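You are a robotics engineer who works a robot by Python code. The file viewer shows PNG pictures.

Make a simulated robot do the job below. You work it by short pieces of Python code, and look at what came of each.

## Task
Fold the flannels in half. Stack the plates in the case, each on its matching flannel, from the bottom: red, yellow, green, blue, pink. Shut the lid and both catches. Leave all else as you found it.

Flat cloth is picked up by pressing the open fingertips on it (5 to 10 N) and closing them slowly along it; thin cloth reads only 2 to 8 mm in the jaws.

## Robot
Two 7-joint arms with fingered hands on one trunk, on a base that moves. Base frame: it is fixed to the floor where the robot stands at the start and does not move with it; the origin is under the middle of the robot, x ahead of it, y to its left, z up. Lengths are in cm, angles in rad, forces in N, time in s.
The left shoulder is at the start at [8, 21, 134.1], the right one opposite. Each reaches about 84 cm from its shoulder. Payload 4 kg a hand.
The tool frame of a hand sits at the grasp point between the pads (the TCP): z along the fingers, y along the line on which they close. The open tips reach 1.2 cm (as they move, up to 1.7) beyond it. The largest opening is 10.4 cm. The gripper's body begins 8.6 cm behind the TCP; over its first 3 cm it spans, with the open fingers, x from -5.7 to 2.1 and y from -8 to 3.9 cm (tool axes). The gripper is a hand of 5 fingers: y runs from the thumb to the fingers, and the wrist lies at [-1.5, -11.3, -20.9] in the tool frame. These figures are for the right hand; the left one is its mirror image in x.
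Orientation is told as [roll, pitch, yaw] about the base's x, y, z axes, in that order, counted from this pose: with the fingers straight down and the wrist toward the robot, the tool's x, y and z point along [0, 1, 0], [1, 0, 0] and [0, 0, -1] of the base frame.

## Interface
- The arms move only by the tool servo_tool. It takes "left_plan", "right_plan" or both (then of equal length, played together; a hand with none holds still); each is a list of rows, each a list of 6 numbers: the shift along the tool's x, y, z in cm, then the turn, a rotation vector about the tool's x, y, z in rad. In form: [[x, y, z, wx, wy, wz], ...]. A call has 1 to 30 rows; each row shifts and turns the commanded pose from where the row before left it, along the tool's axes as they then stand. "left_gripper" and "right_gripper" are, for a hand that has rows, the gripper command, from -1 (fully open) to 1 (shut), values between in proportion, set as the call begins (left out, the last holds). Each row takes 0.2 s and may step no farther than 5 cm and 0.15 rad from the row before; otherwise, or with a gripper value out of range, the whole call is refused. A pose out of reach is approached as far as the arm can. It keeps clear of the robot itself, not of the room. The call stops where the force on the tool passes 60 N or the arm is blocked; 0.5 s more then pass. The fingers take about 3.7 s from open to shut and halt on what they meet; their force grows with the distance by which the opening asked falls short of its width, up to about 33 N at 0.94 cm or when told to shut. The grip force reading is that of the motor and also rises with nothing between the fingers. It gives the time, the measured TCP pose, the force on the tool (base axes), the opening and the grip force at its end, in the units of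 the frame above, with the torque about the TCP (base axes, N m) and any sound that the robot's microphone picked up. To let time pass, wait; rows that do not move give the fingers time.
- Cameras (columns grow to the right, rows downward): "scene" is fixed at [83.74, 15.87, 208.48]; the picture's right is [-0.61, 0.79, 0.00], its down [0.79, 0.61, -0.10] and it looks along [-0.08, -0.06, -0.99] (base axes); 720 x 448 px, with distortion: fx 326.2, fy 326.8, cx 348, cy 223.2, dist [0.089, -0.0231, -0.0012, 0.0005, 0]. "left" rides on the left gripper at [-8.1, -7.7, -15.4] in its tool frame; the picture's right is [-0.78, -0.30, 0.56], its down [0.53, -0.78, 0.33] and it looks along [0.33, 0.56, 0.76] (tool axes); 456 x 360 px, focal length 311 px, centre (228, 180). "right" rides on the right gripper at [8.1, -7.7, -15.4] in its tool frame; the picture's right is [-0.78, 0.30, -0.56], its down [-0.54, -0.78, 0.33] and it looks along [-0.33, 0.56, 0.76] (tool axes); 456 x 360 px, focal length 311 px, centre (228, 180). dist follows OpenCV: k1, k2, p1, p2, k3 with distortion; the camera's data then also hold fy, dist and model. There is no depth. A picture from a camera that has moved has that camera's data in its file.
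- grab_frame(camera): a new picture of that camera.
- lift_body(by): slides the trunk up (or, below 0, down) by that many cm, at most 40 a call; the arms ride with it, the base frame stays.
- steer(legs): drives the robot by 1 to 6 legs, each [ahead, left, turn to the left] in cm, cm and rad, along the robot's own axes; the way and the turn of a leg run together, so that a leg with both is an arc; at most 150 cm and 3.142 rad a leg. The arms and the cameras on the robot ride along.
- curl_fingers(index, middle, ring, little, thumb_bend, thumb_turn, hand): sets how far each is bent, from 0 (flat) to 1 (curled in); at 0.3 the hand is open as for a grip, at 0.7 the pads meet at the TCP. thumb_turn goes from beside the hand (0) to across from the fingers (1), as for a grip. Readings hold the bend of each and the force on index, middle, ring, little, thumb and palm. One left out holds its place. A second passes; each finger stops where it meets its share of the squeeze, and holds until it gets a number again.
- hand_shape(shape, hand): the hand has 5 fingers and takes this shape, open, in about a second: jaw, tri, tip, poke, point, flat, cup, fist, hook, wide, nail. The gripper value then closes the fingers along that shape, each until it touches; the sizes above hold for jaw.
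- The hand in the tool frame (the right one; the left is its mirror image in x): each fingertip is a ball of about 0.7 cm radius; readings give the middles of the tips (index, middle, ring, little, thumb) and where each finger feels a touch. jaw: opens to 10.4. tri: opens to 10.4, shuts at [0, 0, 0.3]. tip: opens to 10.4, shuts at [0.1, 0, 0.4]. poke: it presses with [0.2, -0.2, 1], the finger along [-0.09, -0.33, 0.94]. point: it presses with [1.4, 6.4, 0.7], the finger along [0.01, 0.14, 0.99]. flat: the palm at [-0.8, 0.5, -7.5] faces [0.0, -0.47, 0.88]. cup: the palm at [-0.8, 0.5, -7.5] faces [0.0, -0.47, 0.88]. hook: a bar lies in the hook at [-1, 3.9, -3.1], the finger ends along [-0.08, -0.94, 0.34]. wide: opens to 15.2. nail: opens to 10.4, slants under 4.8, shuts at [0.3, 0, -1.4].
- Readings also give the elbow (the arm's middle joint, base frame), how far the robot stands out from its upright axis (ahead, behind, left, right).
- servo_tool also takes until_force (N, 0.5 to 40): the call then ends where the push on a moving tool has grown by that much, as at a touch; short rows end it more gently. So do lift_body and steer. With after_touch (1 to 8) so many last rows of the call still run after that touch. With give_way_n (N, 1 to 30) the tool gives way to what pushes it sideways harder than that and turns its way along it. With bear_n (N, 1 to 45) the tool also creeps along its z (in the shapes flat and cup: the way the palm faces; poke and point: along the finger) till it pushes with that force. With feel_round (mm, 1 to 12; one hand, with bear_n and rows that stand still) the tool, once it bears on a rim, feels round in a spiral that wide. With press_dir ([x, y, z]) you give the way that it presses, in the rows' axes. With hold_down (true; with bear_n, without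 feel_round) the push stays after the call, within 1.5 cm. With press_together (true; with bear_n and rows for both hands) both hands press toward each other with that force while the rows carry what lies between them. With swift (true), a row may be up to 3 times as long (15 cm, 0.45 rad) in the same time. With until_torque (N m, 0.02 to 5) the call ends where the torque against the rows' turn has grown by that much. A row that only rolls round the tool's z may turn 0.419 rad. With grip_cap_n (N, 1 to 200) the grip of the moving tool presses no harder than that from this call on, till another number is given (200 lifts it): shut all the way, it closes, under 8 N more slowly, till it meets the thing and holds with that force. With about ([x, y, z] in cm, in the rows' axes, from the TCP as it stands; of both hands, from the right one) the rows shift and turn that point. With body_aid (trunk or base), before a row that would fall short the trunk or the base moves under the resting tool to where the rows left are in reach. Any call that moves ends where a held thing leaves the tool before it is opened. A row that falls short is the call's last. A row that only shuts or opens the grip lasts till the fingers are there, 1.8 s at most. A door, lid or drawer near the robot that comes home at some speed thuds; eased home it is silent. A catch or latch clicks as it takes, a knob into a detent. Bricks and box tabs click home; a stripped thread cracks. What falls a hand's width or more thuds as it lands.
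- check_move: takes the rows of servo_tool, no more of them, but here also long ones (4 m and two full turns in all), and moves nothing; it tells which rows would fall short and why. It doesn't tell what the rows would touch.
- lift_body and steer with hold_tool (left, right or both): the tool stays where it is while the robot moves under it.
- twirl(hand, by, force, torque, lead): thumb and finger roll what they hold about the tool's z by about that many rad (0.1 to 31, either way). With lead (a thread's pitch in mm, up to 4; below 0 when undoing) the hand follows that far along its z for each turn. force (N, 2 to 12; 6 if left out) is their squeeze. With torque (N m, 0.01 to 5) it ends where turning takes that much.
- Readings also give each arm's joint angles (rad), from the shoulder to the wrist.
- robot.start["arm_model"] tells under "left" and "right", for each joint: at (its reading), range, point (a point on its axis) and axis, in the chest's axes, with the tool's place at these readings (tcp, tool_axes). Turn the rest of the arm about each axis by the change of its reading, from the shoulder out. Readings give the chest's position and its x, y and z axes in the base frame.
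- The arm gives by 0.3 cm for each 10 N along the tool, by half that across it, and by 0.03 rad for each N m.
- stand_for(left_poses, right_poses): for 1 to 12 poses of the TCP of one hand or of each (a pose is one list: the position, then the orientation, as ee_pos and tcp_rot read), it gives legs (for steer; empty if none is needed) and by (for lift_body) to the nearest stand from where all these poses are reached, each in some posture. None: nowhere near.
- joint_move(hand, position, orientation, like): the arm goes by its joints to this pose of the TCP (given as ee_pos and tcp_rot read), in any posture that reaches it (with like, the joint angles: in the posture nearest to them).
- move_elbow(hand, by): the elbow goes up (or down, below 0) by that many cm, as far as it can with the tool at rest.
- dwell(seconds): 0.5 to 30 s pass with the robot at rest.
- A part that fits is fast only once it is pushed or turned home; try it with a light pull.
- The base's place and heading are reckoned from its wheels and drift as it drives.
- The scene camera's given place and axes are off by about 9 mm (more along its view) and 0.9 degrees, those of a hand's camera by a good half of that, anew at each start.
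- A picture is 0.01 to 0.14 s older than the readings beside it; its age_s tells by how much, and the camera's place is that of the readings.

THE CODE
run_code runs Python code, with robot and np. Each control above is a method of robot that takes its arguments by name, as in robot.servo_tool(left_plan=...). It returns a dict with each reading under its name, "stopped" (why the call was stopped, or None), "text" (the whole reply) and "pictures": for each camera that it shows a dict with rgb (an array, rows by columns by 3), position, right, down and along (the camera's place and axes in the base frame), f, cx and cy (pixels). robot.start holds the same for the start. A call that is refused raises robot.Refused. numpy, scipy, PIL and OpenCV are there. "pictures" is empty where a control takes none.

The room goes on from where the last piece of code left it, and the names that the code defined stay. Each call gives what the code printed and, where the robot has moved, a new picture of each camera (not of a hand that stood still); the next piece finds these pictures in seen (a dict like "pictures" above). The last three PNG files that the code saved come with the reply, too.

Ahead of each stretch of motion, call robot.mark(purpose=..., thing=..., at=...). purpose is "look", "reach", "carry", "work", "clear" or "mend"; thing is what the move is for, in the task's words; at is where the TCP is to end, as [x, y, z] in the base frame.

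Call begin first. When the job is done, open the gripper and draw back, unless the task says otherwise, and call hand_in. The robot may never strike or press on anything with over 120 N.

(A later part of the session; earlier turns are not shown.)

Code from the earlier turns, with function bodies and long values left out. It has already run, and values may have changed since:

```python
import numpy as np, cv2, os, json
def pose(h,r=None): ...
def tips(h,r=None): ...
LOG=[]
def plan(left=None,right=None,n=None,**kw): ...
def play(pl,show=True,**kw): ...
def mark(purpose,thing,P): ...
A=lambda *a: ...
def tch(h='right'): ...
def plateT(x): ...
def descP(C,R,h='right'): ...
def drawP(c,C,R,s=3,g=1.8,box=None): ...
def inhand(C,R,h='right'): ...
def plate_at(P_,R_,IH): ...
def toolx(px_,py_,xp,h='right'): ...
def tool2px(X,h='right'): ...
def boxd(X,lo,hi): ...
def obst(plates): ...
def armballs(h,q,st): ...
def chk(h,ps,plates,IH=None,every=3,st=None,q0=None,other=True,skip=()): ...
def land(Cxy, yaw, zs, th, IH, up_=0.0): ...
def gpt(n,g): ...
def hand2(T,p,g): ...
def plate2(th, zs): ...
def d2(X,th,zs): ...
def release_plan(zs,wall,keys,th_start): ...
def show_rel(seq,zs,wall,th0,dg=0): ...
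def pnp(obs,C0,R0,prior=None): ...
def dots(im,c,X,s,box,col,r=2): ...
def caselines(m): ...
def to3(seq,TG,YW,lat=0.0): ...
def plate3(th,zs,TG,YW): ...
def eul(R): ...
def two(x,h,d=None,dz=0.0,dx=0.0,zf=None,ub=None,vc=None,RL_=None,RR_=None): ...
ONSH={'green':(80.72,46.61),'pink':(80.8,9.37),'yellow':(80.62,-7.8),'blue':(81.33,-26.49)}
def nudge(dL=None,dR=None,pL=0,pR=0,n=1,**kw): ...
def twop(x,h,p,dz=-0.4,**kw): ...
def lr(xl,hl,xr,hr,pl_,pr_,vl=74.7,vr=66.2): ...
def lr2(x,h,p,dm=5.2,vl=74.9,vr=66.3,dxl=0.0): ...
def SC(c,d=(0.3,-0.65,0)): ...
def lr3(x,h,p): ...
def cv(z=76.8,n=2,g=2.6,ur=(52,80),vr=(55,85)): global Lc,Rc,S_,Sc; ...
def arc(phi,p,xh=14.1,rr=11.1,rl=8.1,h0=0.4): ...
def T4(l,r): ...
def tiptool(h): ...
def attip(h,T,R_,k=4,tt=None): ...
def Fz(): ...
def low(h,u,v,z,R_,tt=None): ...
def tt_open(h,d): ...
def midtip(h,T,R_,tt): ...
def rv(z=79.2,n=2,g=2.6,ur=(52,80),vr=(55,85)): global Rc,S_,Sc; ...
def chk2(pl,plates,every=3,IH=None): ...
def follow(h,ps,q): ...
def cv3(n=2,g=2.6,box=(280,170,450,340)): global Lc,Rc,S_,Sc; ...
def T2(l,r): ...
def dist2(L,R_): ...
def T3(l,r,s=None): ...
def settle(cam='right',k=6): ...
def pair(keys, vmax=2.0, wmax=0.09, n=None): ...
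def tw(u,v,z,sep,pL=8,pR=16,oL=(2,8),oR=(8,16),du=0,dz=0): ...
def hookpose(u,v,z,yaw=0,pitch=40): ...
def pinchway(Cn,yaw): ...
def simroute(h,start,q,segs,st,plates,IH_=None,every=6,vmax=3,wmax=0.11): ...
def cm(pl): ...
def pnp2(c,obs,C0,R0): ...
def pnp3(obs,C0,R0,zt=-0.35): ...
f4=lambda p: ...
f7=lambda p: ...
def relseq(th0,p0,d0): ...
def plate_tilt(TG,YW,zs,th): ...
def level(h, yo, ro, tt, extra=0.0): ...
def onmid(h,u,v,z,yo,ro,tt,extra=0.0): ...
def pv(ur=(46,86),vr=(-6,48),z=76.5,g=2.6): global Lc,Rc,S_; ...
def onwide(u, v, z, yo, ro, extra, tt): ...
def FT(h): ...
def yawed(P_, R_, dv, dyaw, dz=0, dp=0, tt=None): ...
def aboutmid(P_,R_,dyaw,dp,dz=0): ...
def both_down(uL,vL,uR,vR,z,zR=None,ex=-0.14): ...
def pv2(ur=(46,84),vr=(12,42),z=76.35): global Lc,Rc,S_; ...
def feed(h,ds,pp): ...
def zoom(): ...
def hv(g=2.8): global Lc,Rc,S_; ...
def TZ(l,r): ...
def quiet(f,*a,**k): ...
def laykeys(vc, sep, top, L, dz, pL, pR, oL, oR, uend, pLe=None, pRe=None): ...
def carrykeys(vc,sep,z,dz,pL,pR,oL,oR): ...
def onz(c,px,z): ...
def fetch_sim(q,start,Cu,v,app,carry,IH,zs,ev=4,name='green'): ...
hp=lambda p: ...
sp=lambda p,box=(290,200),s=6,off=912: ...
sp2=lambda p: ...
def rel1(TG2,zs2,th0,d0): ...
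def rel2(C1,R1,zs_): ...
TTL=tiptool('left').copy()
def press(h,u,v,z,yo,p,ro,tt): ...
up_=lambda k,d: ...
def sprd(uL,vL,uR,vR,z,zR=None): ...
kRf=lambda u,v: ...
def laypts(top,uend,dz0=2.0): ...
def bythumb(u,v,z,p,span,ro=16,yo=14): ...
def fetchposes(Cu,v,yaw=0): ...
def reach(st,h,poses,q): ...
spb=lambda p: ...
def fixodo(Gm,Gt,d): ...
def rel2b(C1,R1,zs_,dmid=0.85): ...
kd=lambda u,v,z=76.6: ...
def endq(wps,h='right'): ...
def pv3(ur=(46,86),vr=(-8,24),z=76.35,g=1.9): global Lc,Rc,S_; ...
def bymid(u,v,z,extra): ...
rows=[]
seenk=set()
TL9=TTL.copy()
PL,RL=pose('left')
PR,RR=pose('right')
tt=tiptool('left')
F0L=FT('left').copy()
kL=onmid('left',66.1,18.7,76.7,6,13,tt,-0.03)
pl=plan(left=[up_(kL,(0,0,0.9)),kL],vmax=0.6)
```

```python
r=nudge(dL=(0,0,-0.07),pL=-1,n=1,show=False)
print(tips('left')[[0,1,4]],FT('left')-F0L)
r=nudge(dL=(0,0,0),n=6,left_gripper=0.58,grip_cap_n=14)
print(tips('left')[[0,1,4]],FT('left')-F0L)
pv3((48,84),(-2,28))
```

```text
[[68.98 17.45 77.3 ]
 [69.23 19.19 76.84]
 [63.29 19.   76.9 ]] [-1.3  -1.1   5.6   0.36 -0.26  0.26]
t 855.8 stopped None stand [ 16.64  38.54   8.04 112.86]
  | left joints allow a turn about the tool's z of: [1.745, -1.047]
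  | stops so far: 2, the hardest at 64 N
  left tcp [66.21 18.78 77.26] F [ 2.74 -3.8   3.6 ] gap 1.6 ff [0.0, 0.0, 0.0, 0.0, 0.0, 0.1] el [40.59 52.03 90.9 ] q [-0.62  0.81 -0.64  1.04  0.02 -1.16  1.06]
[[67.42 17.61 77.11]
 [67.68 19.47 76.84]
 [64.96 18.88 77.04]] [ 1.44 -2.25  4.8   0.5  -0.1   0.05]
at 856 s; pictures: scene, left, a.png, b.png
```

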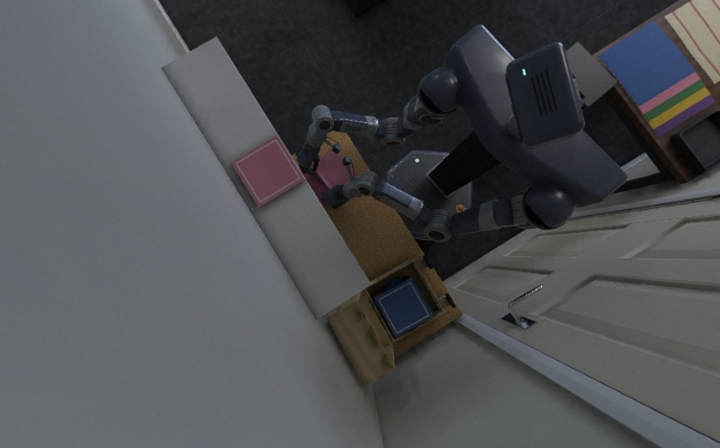

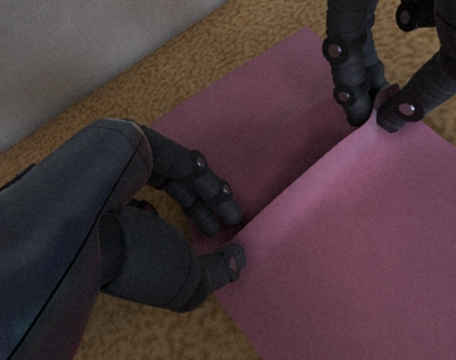

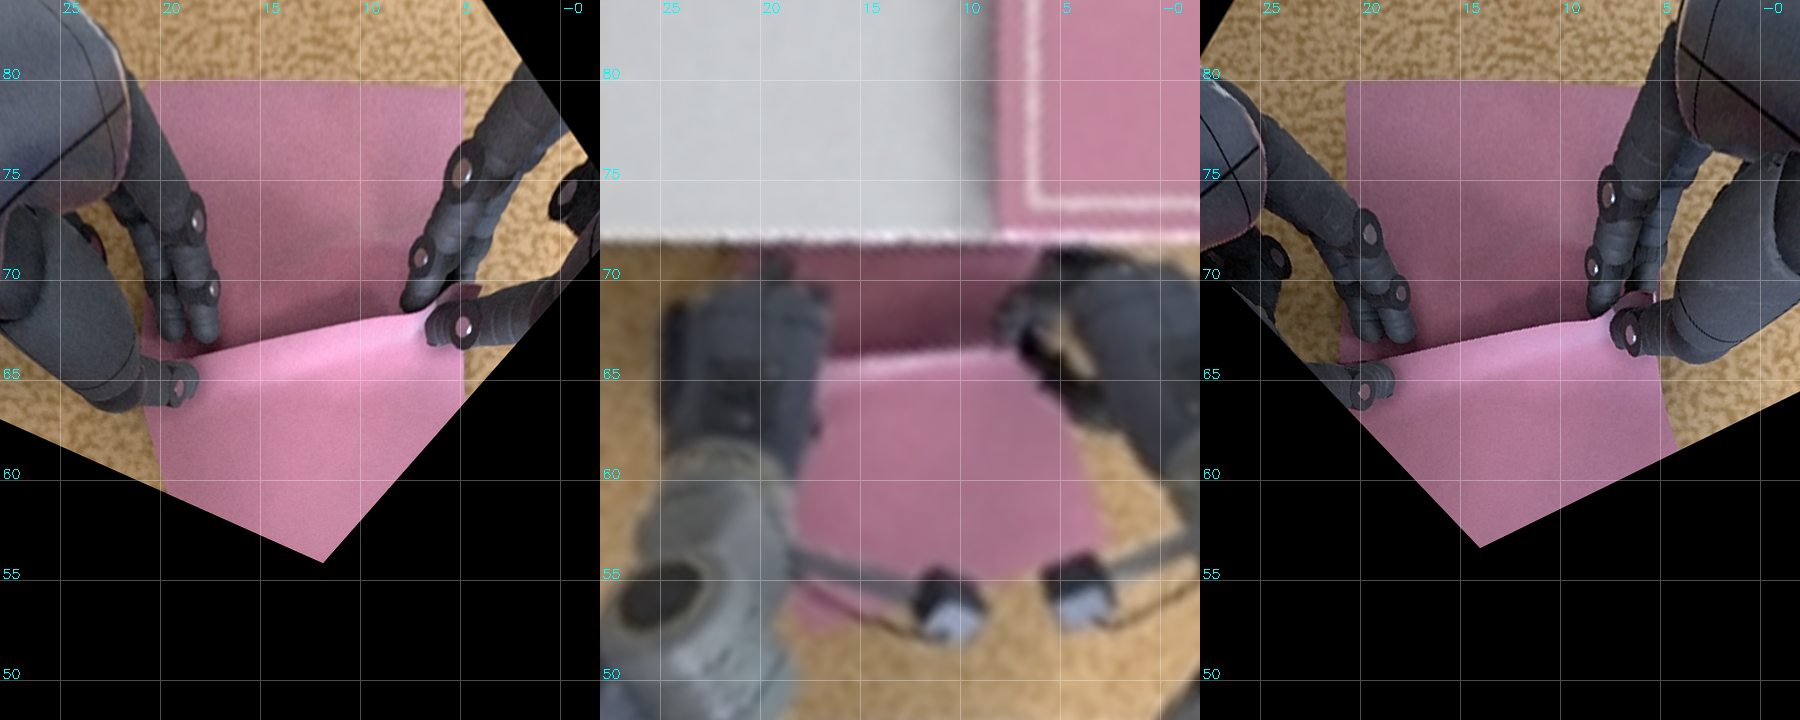

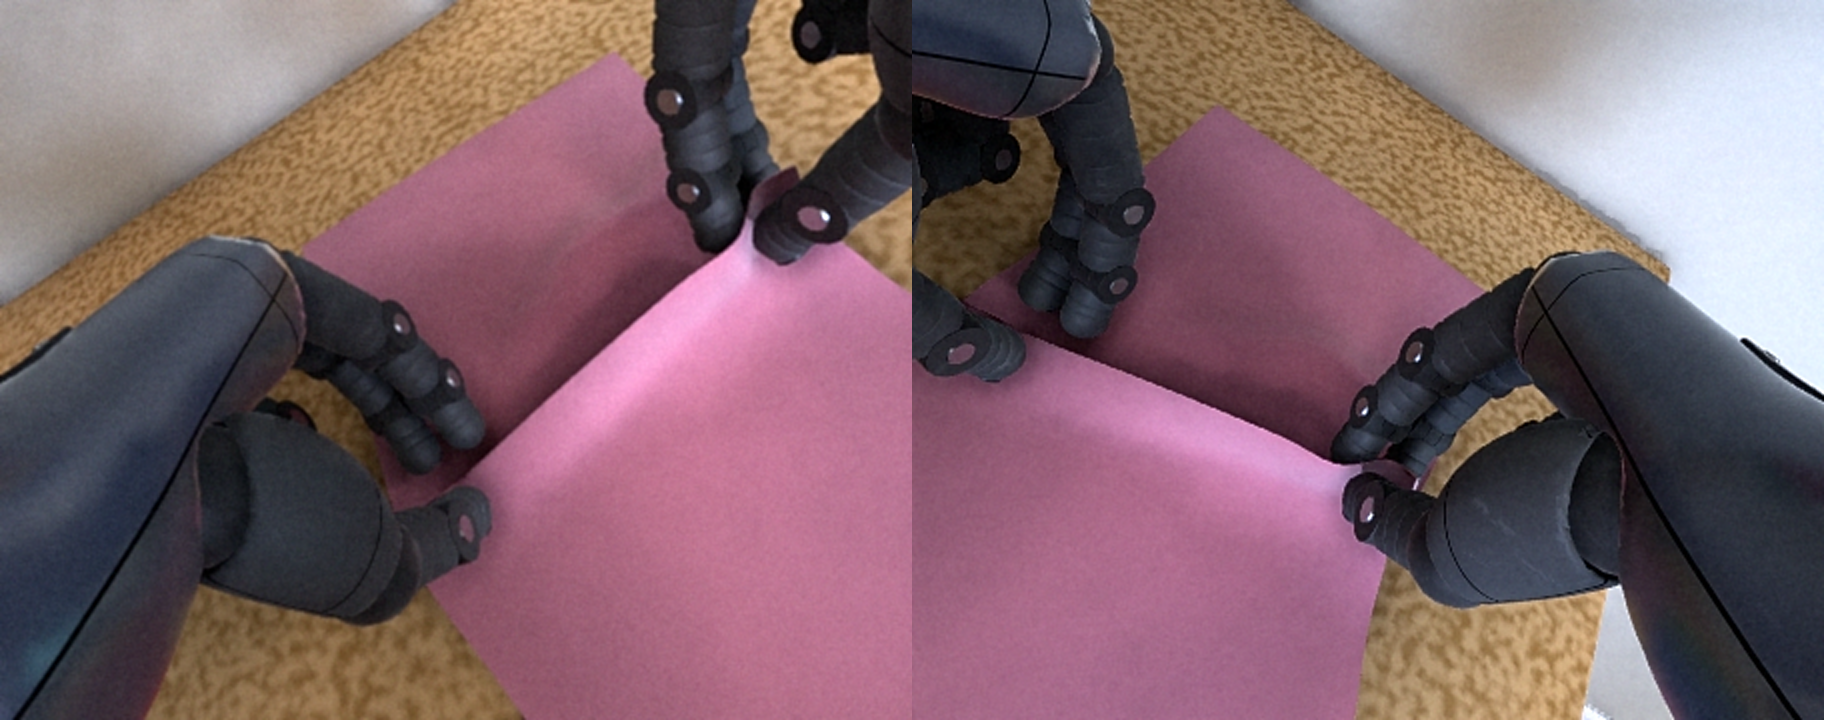

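```python
r=nudge(dL=(0,0,0),n=7,left_gripper=1.0,grip_cap_n=14)
print(tips('left')[[0,1,4]],FT('left')-F0L)
pv3((48,84),(-2,28))
```

```text
t 857.8 stopped None stand [ 16.65  38.53   8.04 112.86]
  | left joints allow a turn about the tool's z of: [1.745, -1.047]
  | stops so far: 2, the hardest at 64 N
  left tcp [66.24 18.78 77.2 ] F [ 2.7  -4.87  3.3 ] gap 0.49 ff [0.1, 0.0, 0.0, 0.0, 0.0, 0.0] el [40.59 52.03 90.9 ] q [-0.62  0.81 -0.64  1.04  0.02 -1.16  1.06]
[[66.82 17.81 77.07]
 [66.95 19.52 76.8 ]
 [66.27 18.71 77.27]] [ 1.4  -3.32  4.5   0.61 -0.23  0.14]
at 858 s; pictures: scene, left, a.png, b.png
```

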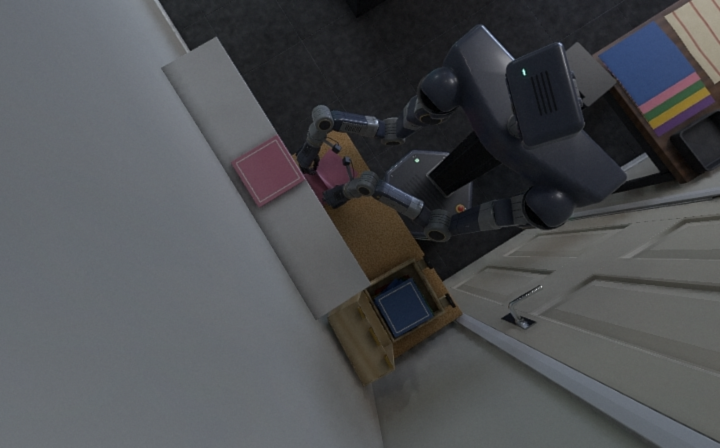

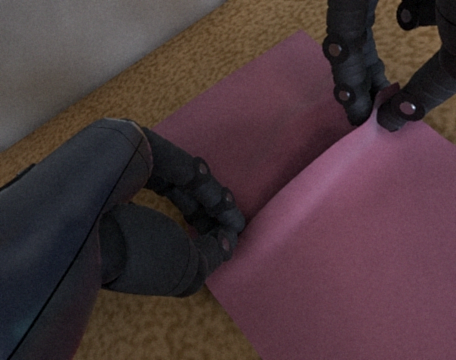

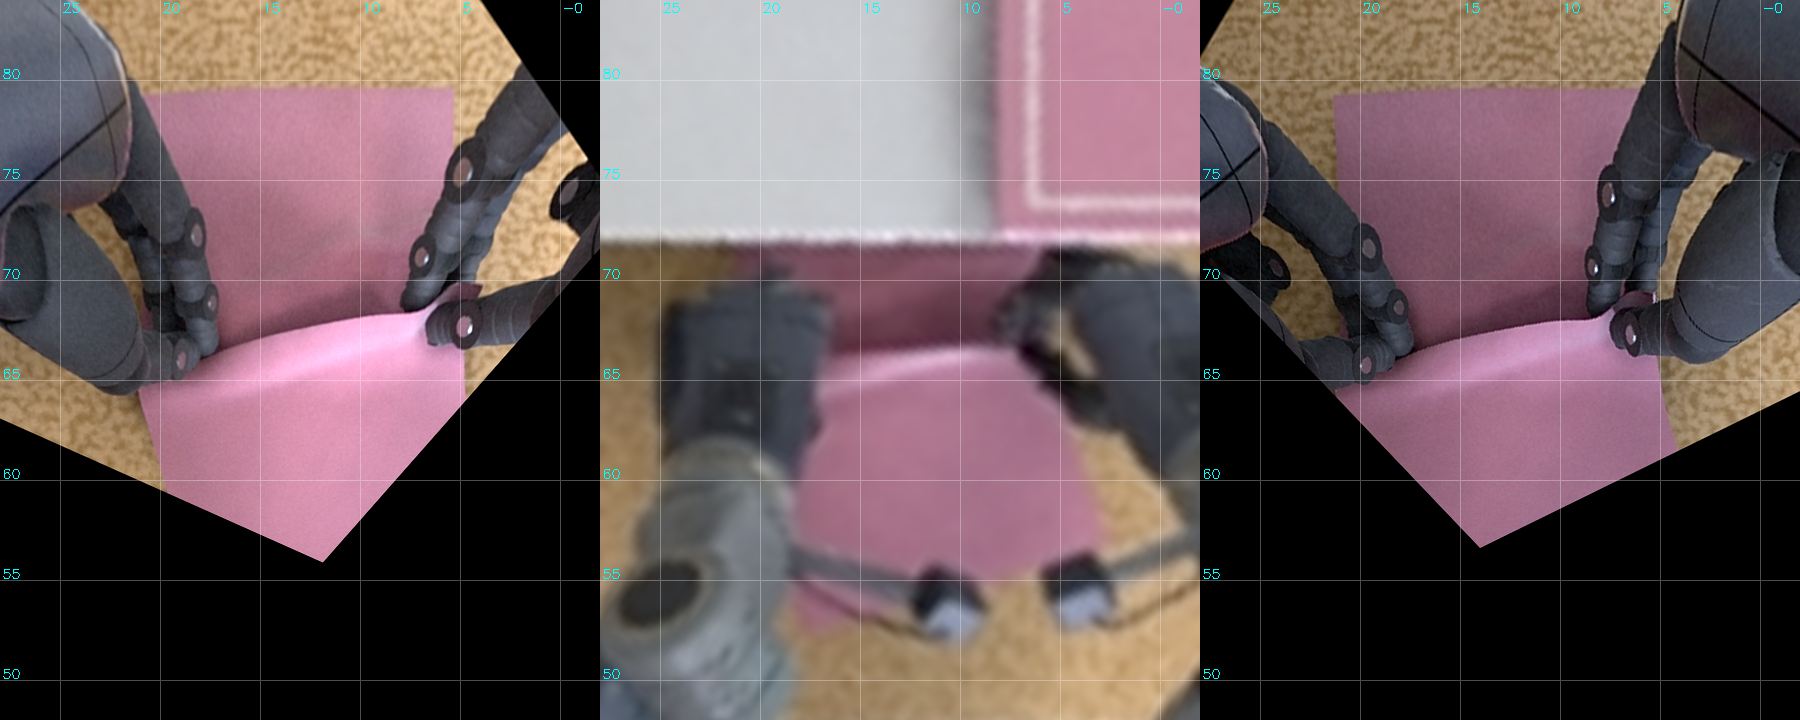

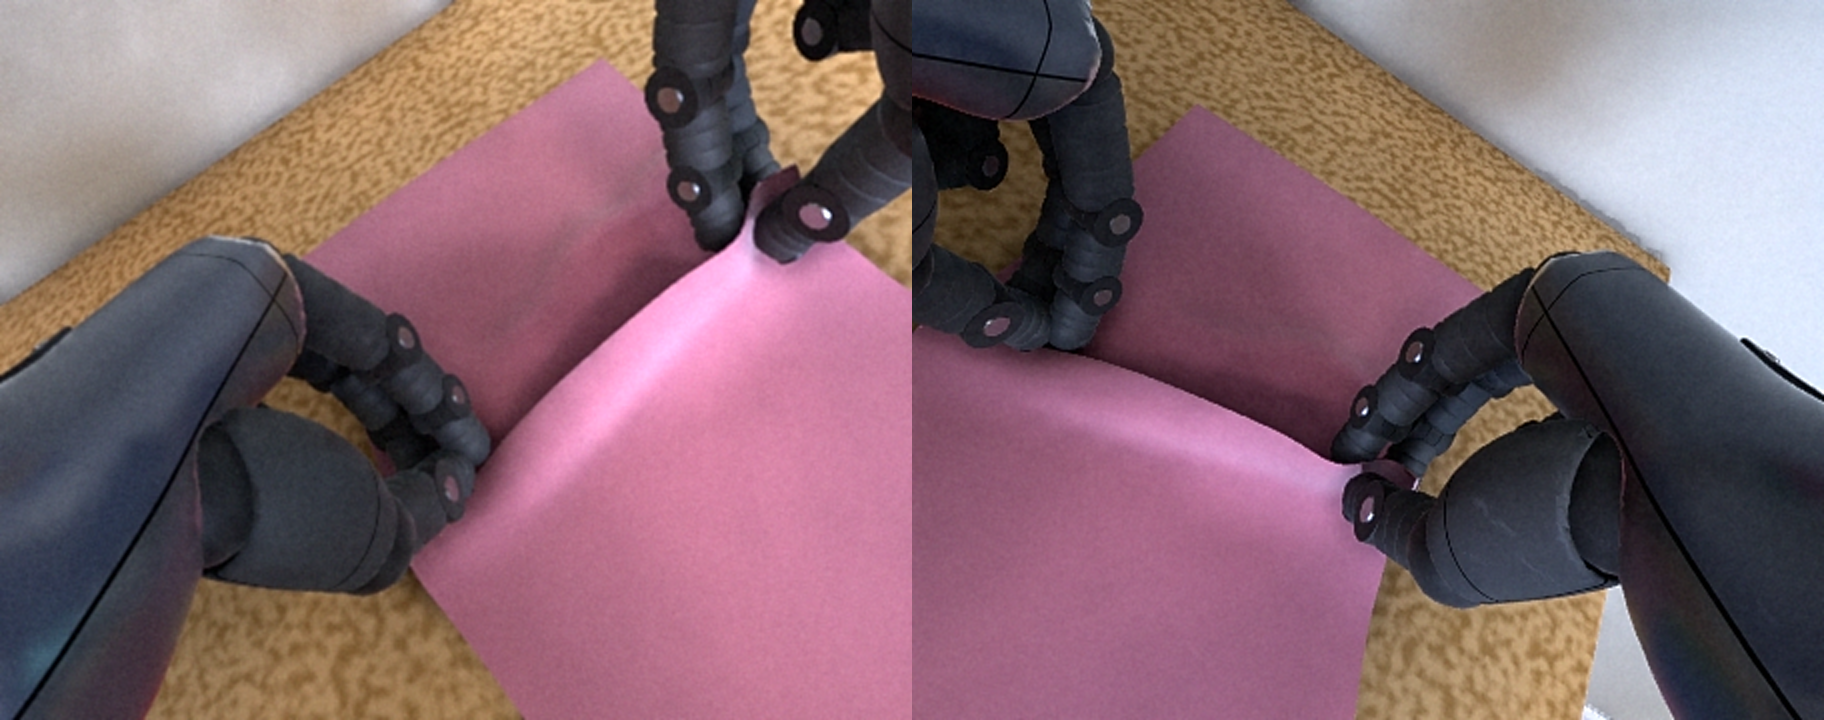

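```python
mark('work','pink flannel',pose('left')[0]+A(0,0,1.8))
r=nudge(dL=(0,-0.1,1.8),n=4)
print(tips('left')[[0,1,4]],FT('left')-F0L)
pv3((48,84),(-2,28))
```

```text
t 858.8 stopped stopped in row 4 (left hand): the held thing left the tool; the commanded pose is now the measured one stand [ 16.64  38.54   8.04 112.86]
  | left joints allow a turn about the tool's z of: [1.92, -1.047]
  | stops so far: 2, the hardest at 64 N
  | stopped in row 4 (left hand): the held thing left the tool; the commanded pose is now the measured one
  left tcp [66.24 18.73 78.59] F [ 0.1  -2.94  0.5 ] gap 0.0 ff [0.0, 0.0, 0.0, 0.0, 0.0, 0.0] el [40.85 51.91 91.2 ] q [-0.62  0.82 -0.63  1.06  0.02 -1.19  1.05]
[[66.76 17.69 78.35]
 [66.86 19.48 78.03]
 [65.9  18.64 78.36]] [-1.2  -1.39  1.7   0.42 -0.1   0.08]
at 859 s; pictures: scene, left, a.png, b.png
```

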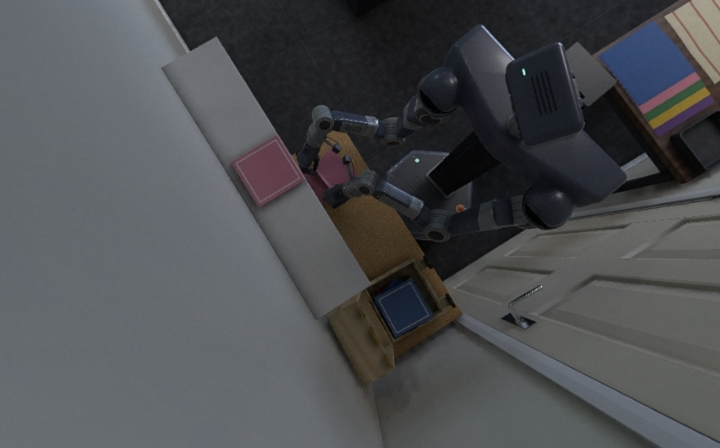

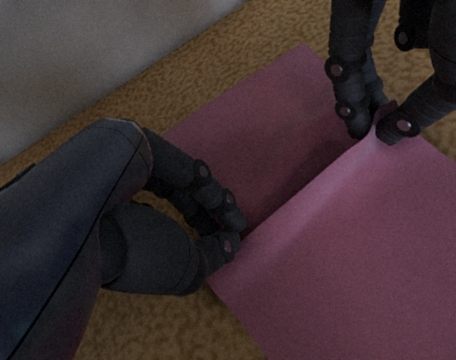

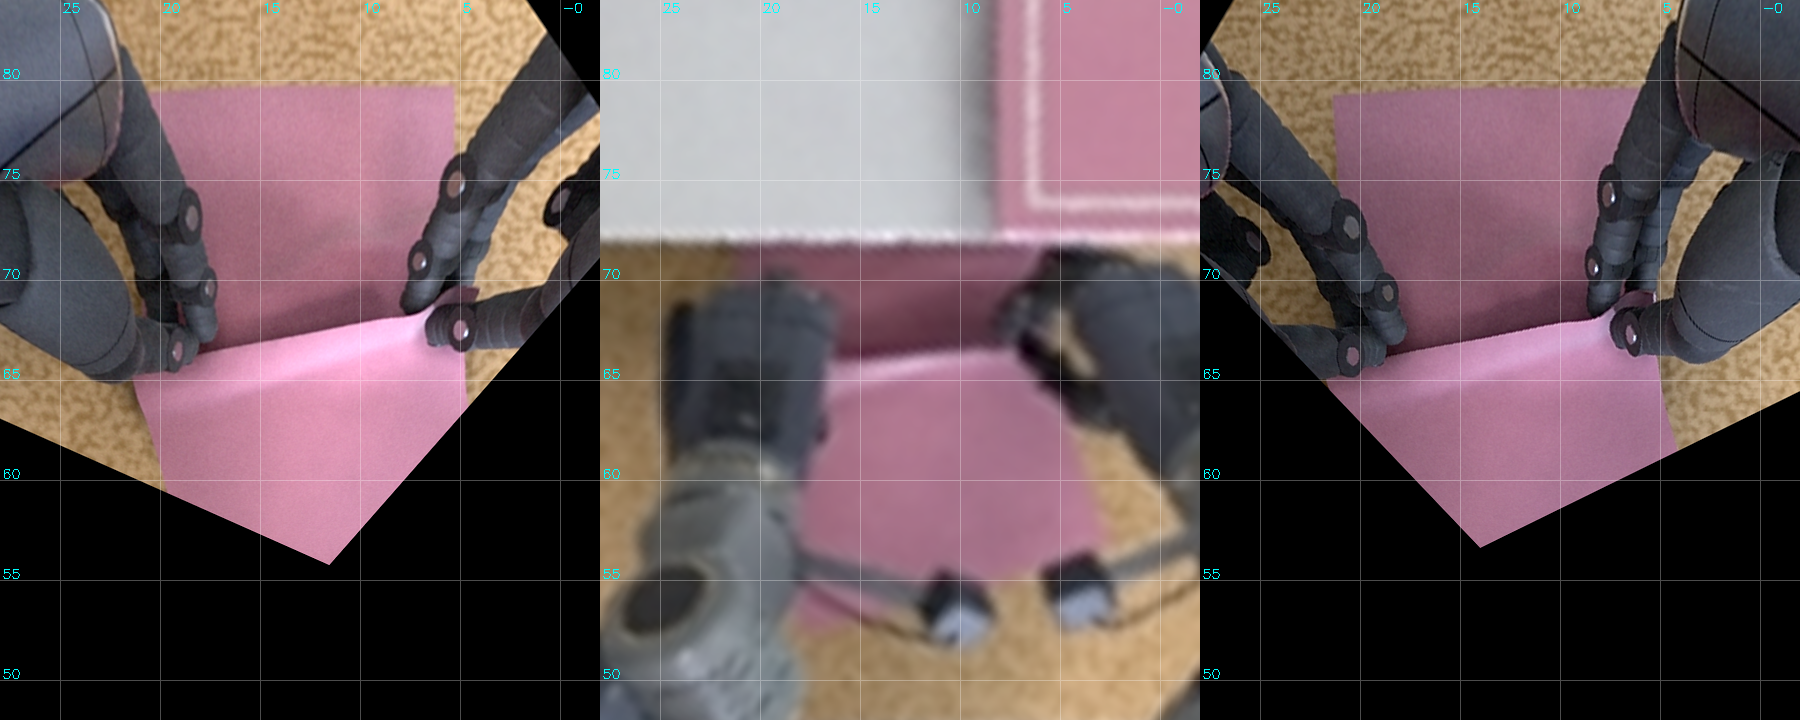

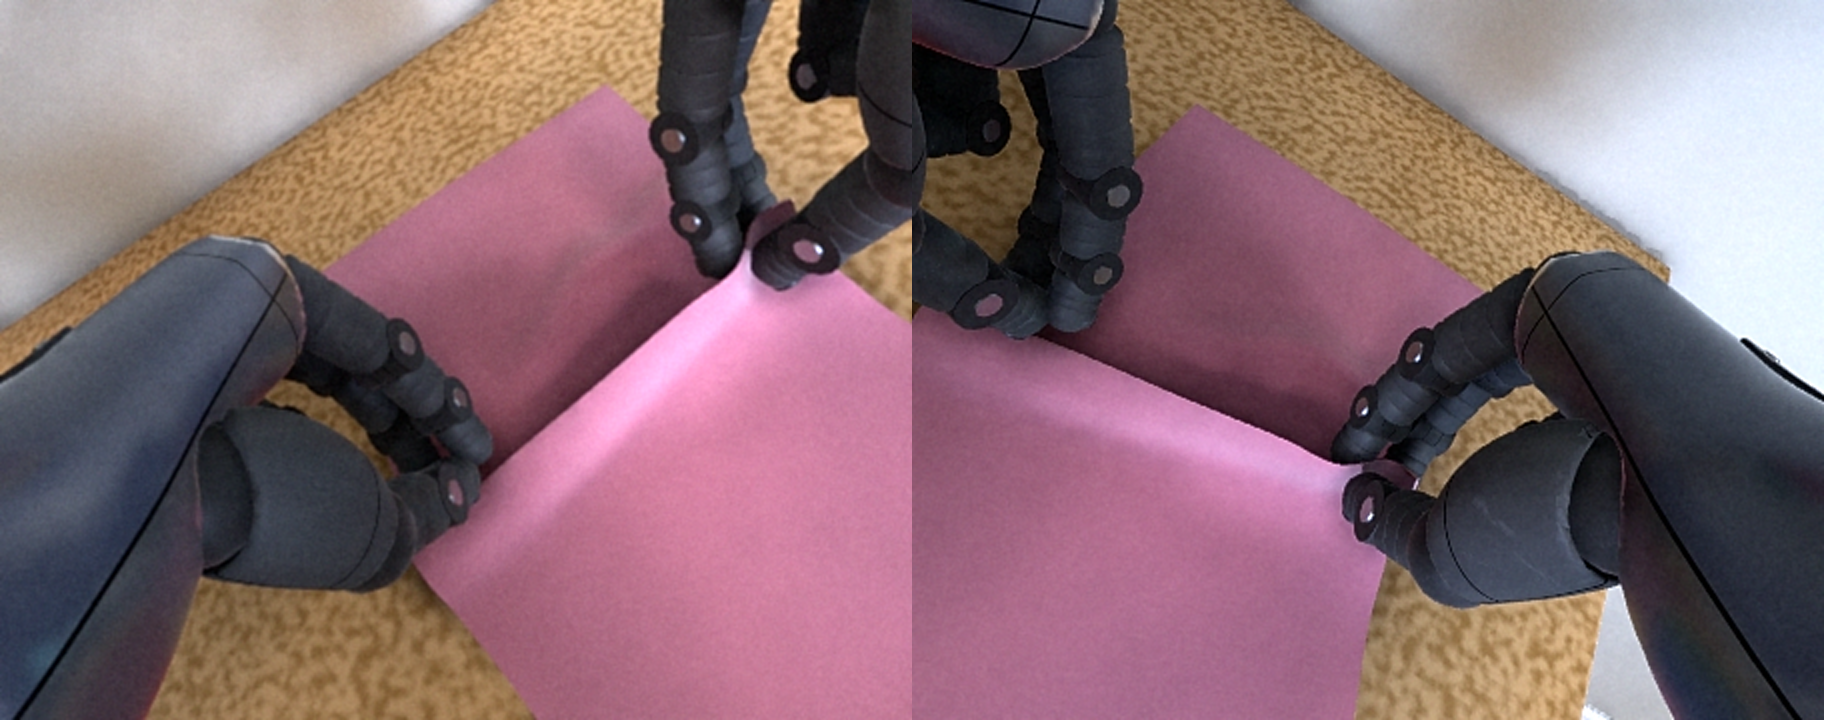

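```python
TL10=TTL.copy(); TL10[[0,1,4]]=[[-0.85,2.45,0.42],[0.85,2.45,0.42],[0.0,-2.58,0.35]]
kL=onmid('left',65.5,18.8,76.75,6,13,TL10,0.12)
PL,RL=pose('left')
mark('mend','pink flannel',kL[0])
pl=plan(left=[(PL+A(0,0,0.9),RL),up_(kL,(0,0,2.5))],vmax=0.5,n=7)
chk2(pl,ONSH,9)
r=play({'left':pl['left'][:3]},show=False)
r=play({'left':pl['left'][3:]},left_gripper=0.3,grip_cap_n=200)
print(tips('left')[[0,1,4]],np.round(tiptool('left')[[0,1,4]],2).tolist())
pv3((48,84),(-2,28))
```

```text
0  l [66.2 18.7 78.7] q[-0.6  0.8 -0.6  1.   0.  -1.2  1. ] 1.0 table#8 | apart 0.8
 1  l [66.2 18.7 78.9] q[-0.6  0.8 -0.6  1.   0.  -1.2  1. ] 1.3 table#8 | apart 0.8
 2  l [66.2 18.7 79.3] q[-0.6  0.8 -0.6  1.   0.  -1.2  1. ] 1.6 table#8 | apart 0.8
 3  l [66.2 18.7 79.6] q[-0.6  0.8 -0.6  1.   0.  -1.2  1. ] 1.9 table#8 | apart 0.9
 4  l [65.9 18.8 79.6] q[-0.6  0.8 -0.6  1.1  0.  -1.2  1.1] 2.0 table#8 | apart 1.1
 5  l [65.7 18.9 79.7] q[-0.6  0.8 -0.6  1.1 -0.  -1.2  1.1] 2.0 table#8 | apart 1.3
 6  l [65.5 18.9 79.7] q[-0.6  0.8 -0.7  1.1 -0.  -1.2  1.1] 2.0 table#8 | apart 1.4
t 860.9 stopped None stand [ 16.65  38.53   8.04 112.86]
  | left joints allow a turn about the tool's z of: [2.094, -1.222]
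  | stops so far: 2, the hardest at 64 N
  left tcp [65.61 18.91 79.7 ] F [ 3.38 -4.1   2.4 ] gap 3.65 ff [0.1, 0.1, 0.0, 0.0, 0.1, 0.0] el [40.36 52.37 90.6 ] q [-0.62  0.79 -0.65  1.14 -0.04 -1.21  1.08]
[[68.05 17.66 79.71]
 [68.22 19.48 79.35]
 [63.01 19.12 79.2 ]] [[-0.91, 2.55, 0.41], [0.95, 2.5, 0.34], [-0.0, -2.64, 0.3]]
at 861 s; pictures: scene, left, a.png, b.png
```

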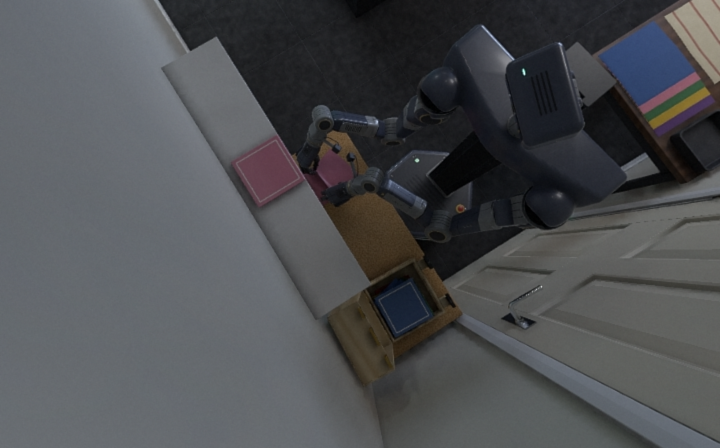

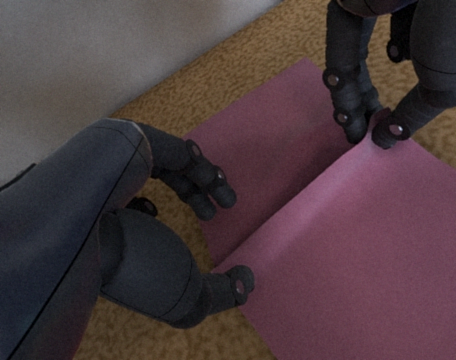

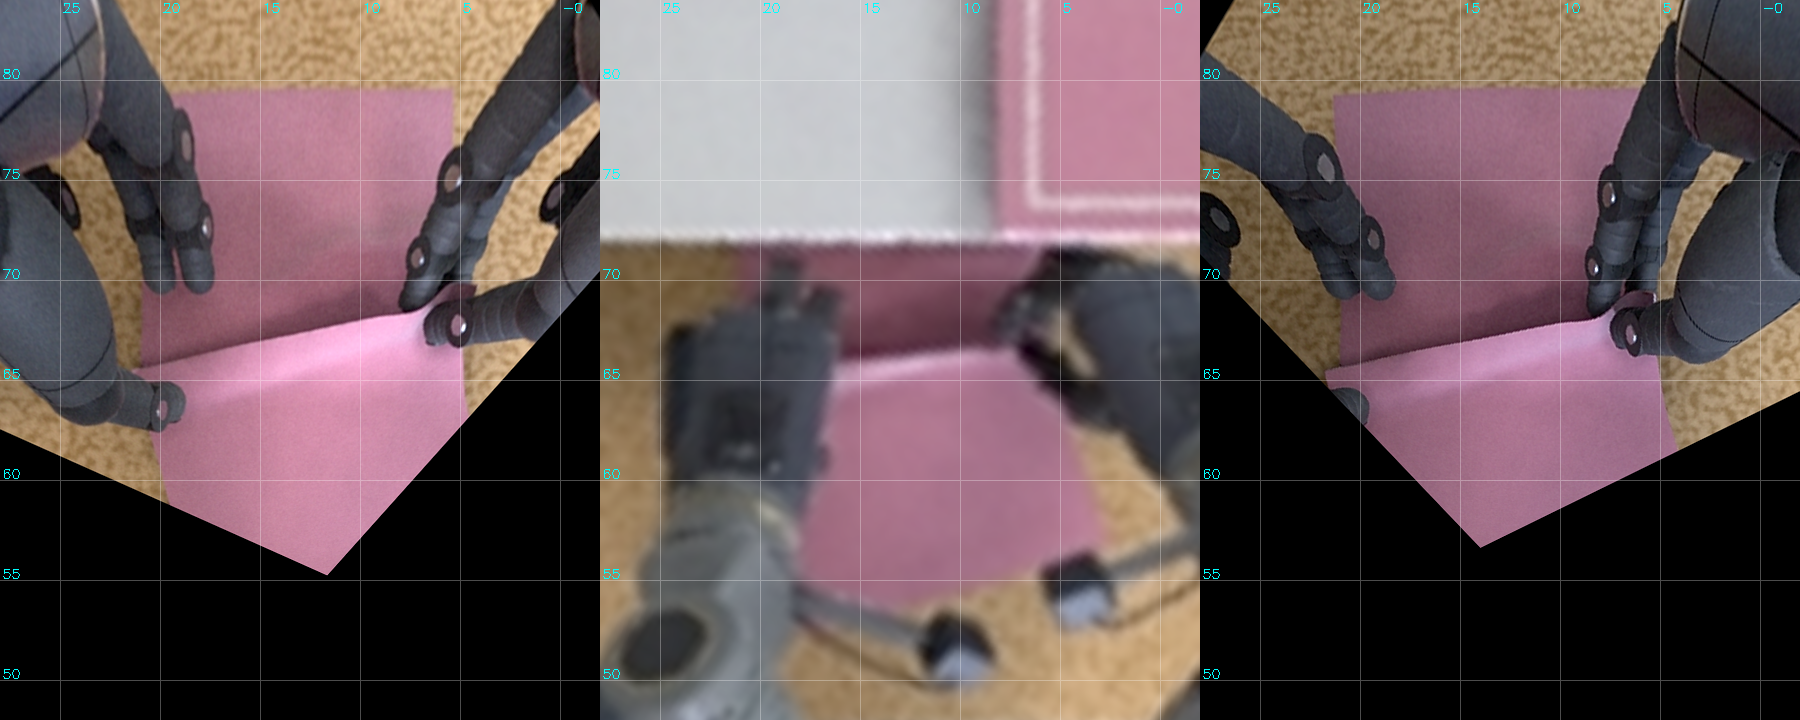

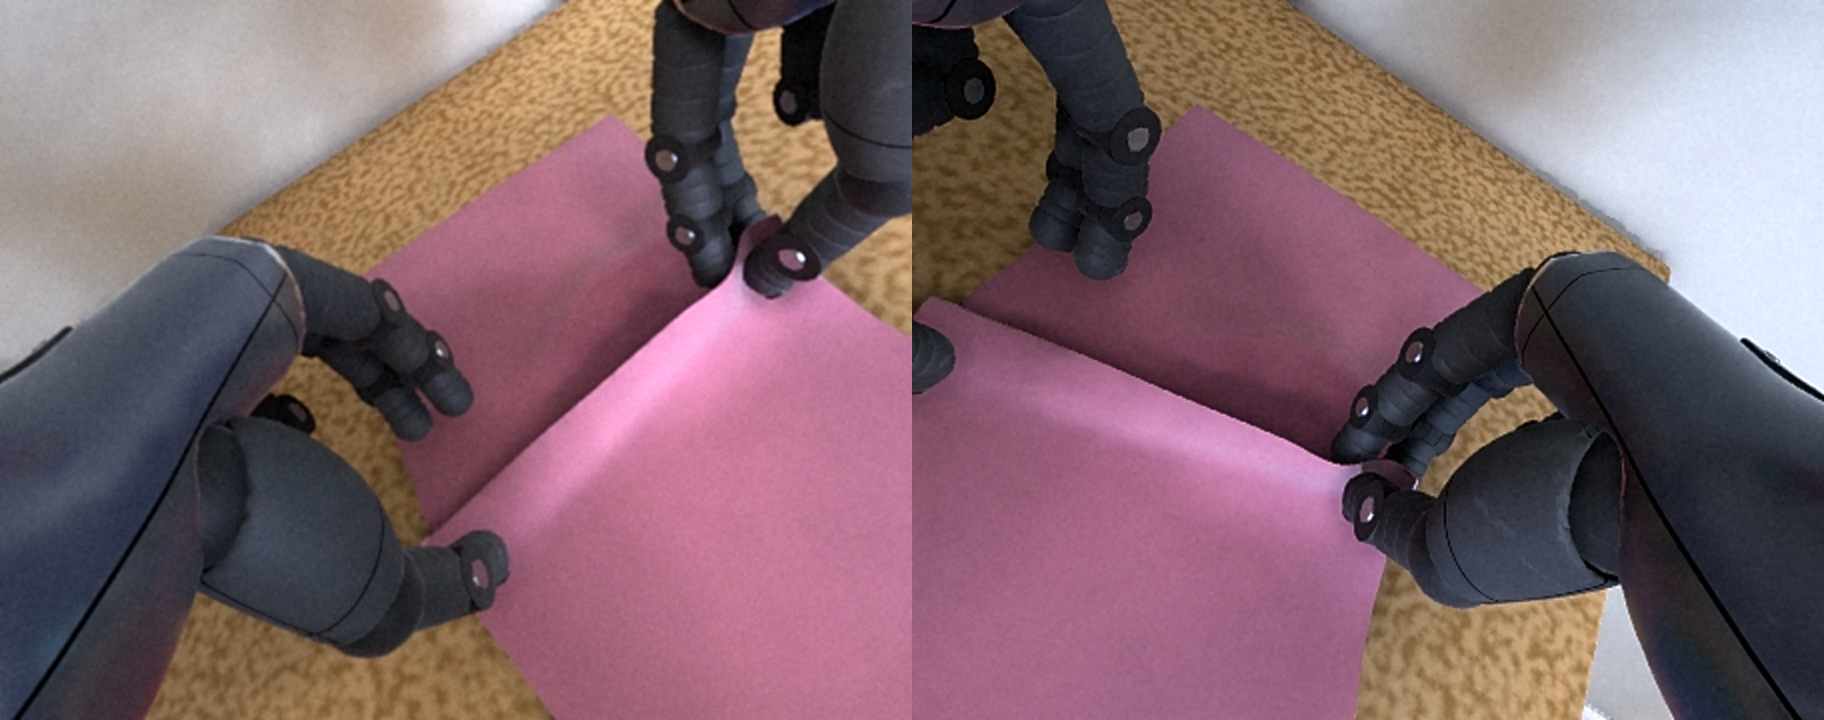

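```python
print(T2((428,538),(930,297)))
tt=tiptool('left'); F0L=FT('left').copy()
kL=onmid('left',65.35,18.8,76.72,6,13,tt,0.15)
PR,RR=pose('right')
pl=plan(left=[up_(kL,(0,0,0.9)),kL],right=[(PR+A(-0.3,0,0.7),RR),(PR+A(-0.5,0,1.0),RR)],vmax=0.6)
print(len(pl['left']),cm(pl)[0],quiet(chk2,pl,ONSH,9))
r=play(pl)
print(tips('left')[[0,1,4]],FT('left')-F0L)
pv3((48,84),(-2,28))
```

```text
(array([64.58, 20.51, 78.42]), [array([-0.8, -0.7]), array([-0.3,  1.1])])
7 every row is in reach -0.5300000000000011
t 862.9 stopped None stand [ 16.64  38.54   8.04 112.86]
  | left joints allow a turn about the tool's z of: [1.92, -1.222]
  | right joints allow a turn about the tool's z of: [1.571, -2.793]
  | stops so far: 2, the hardest at 64 N
  left tcp [65.43 18.86 77.46] F [-0.58 -2.23  8.5 ] gap 3.72 ff [0.0, 0.0, 0.1, 0.0, 0.0, 0.1] el [39.75 52.57 90.1 ] q [-0.62  0.76 -0.66  1.1  -0.06 -1.16  1.1 ]
  right tcp [66.57  7.27 79.79] F [-0.51  1.73  1.1 ] gap 0.42 ff [0.0, 0.1, 0.1, 0.0, 0.0, 0.0] el [33.51 12.66 84.  ] q [ 0.92  0.35 -0.21  1.71  0.64 -1.6  -0.47]
[[67.87 17.62 77.46]
 [68.03 19.44 77.1 ]
 [62.77 19.03 77.02]] [-3.96  1.87  6.1  -0.    0.07  0.05]
at 863 s; pictures: scene, right, left, a.png, b.png
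```

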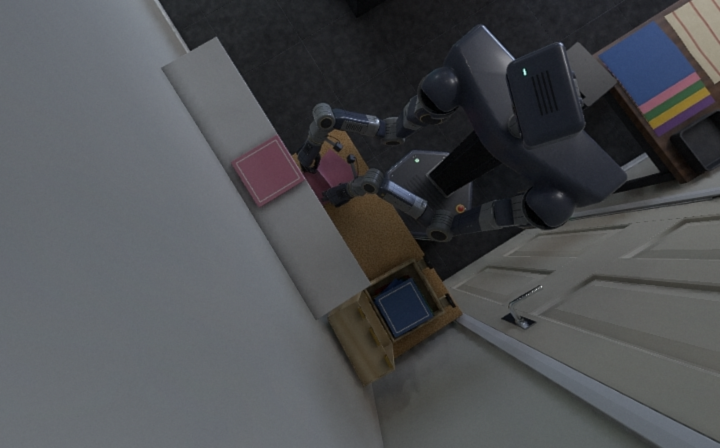

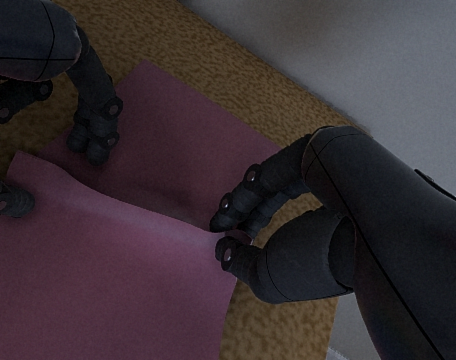

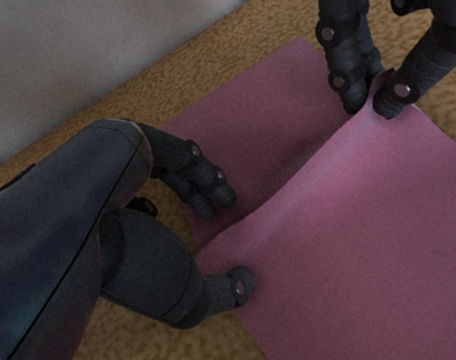

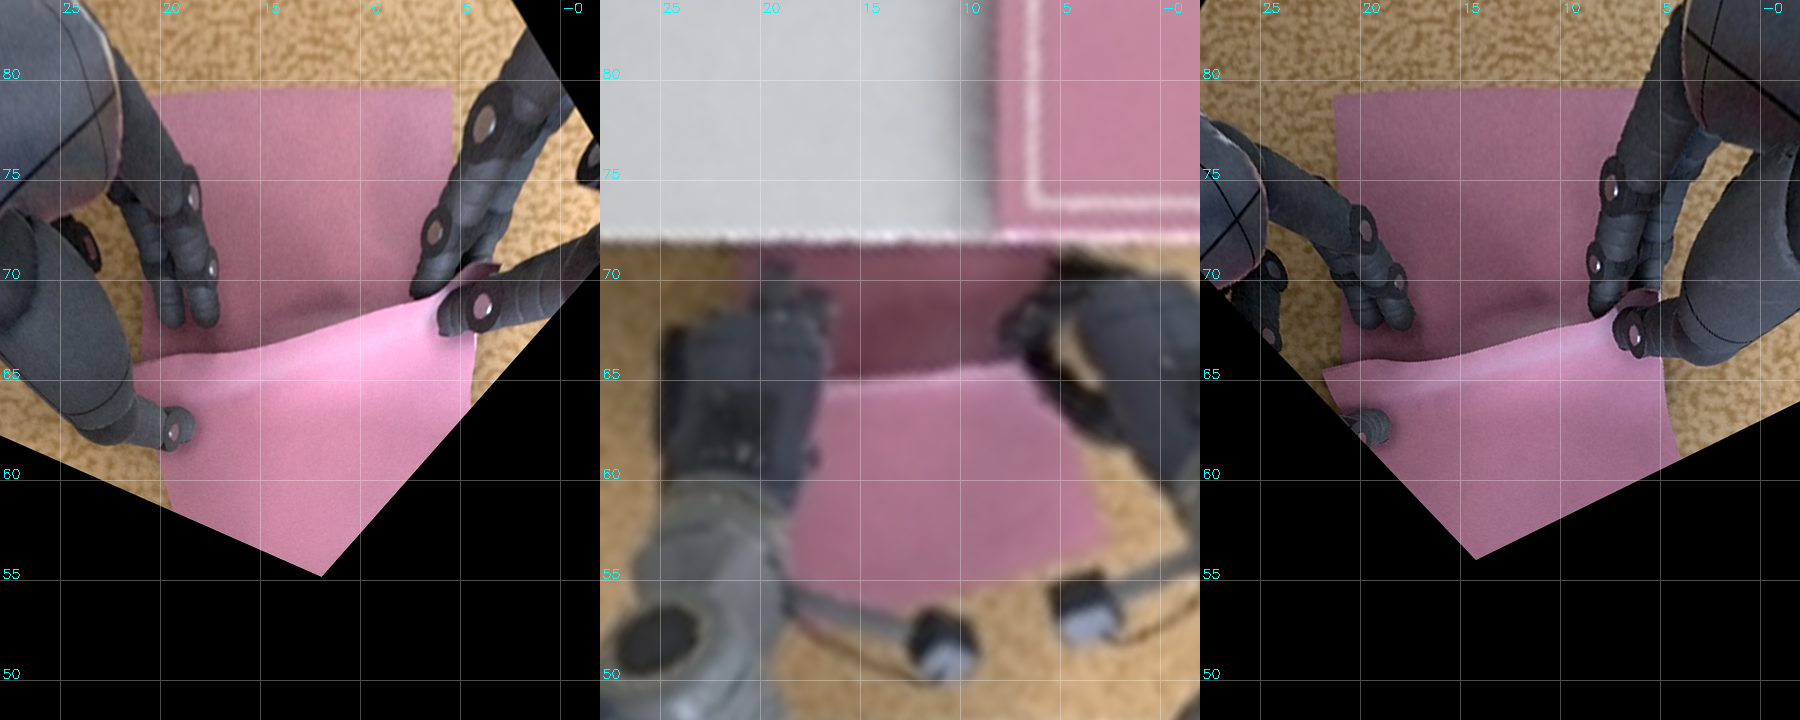

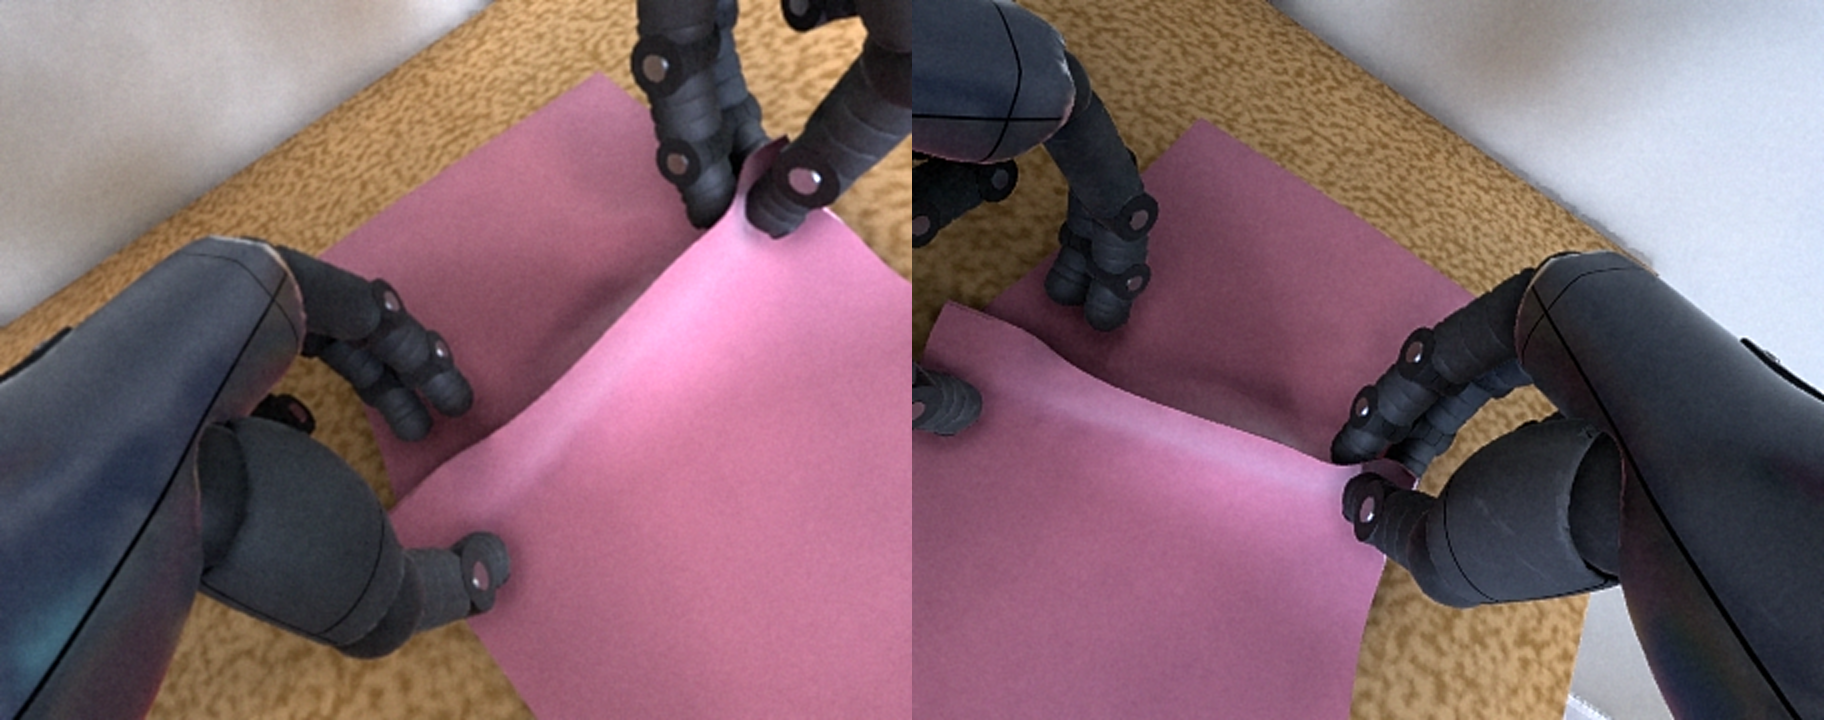

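```python
r=nudge(dL=(0,0,-0.12),pL=-2.2,n=1,show=False)
print(tips('left')[[0,1,4]],FT('left')-F0L)
r=nudge(dL=(0,0,0),pL=1.2,n=6,left_gripper=0.64,grip_cap_n=14)
print(tips('left')[[0,1,4]],FT('left')-F0L)
pv3((48,84),(-2,28))
```

```text
[[67.83 17.58 77.24]
 [68.   19.4  76.89]
 [62.81 19.03 76.94]] [-4.04  2.38  5.4  -0.12  0.03 -0.03]
t 865.1 stopped None stand [ 16.66  38.53   8.04 112.86]
  | left joints allow a turn about the tool's z of: [1.92, -1.047]
  | stops so far: 2, the hardest at 64 N
  left tcp [65.46 18.8  77.16] F [ 1.66 -1.96  5.6 ] gap 1.33 ff [0.0, 0.5, 0.1, 0.0, 0.0, 0.1] el [39.78 52.47 90.09] q [-0.62  0.76 -0.65  1.09 -0.05 -1.15  1.09]
[[66.35 17.87 77.13]
 [66.68 19.48 76.77]
 [64.77 18.75 77.2 ]] [-1.72  2.14  3.2  -0.24 -0.47 -0.02]
at 865 s; pictures: scene, left, a.png, b.png
```

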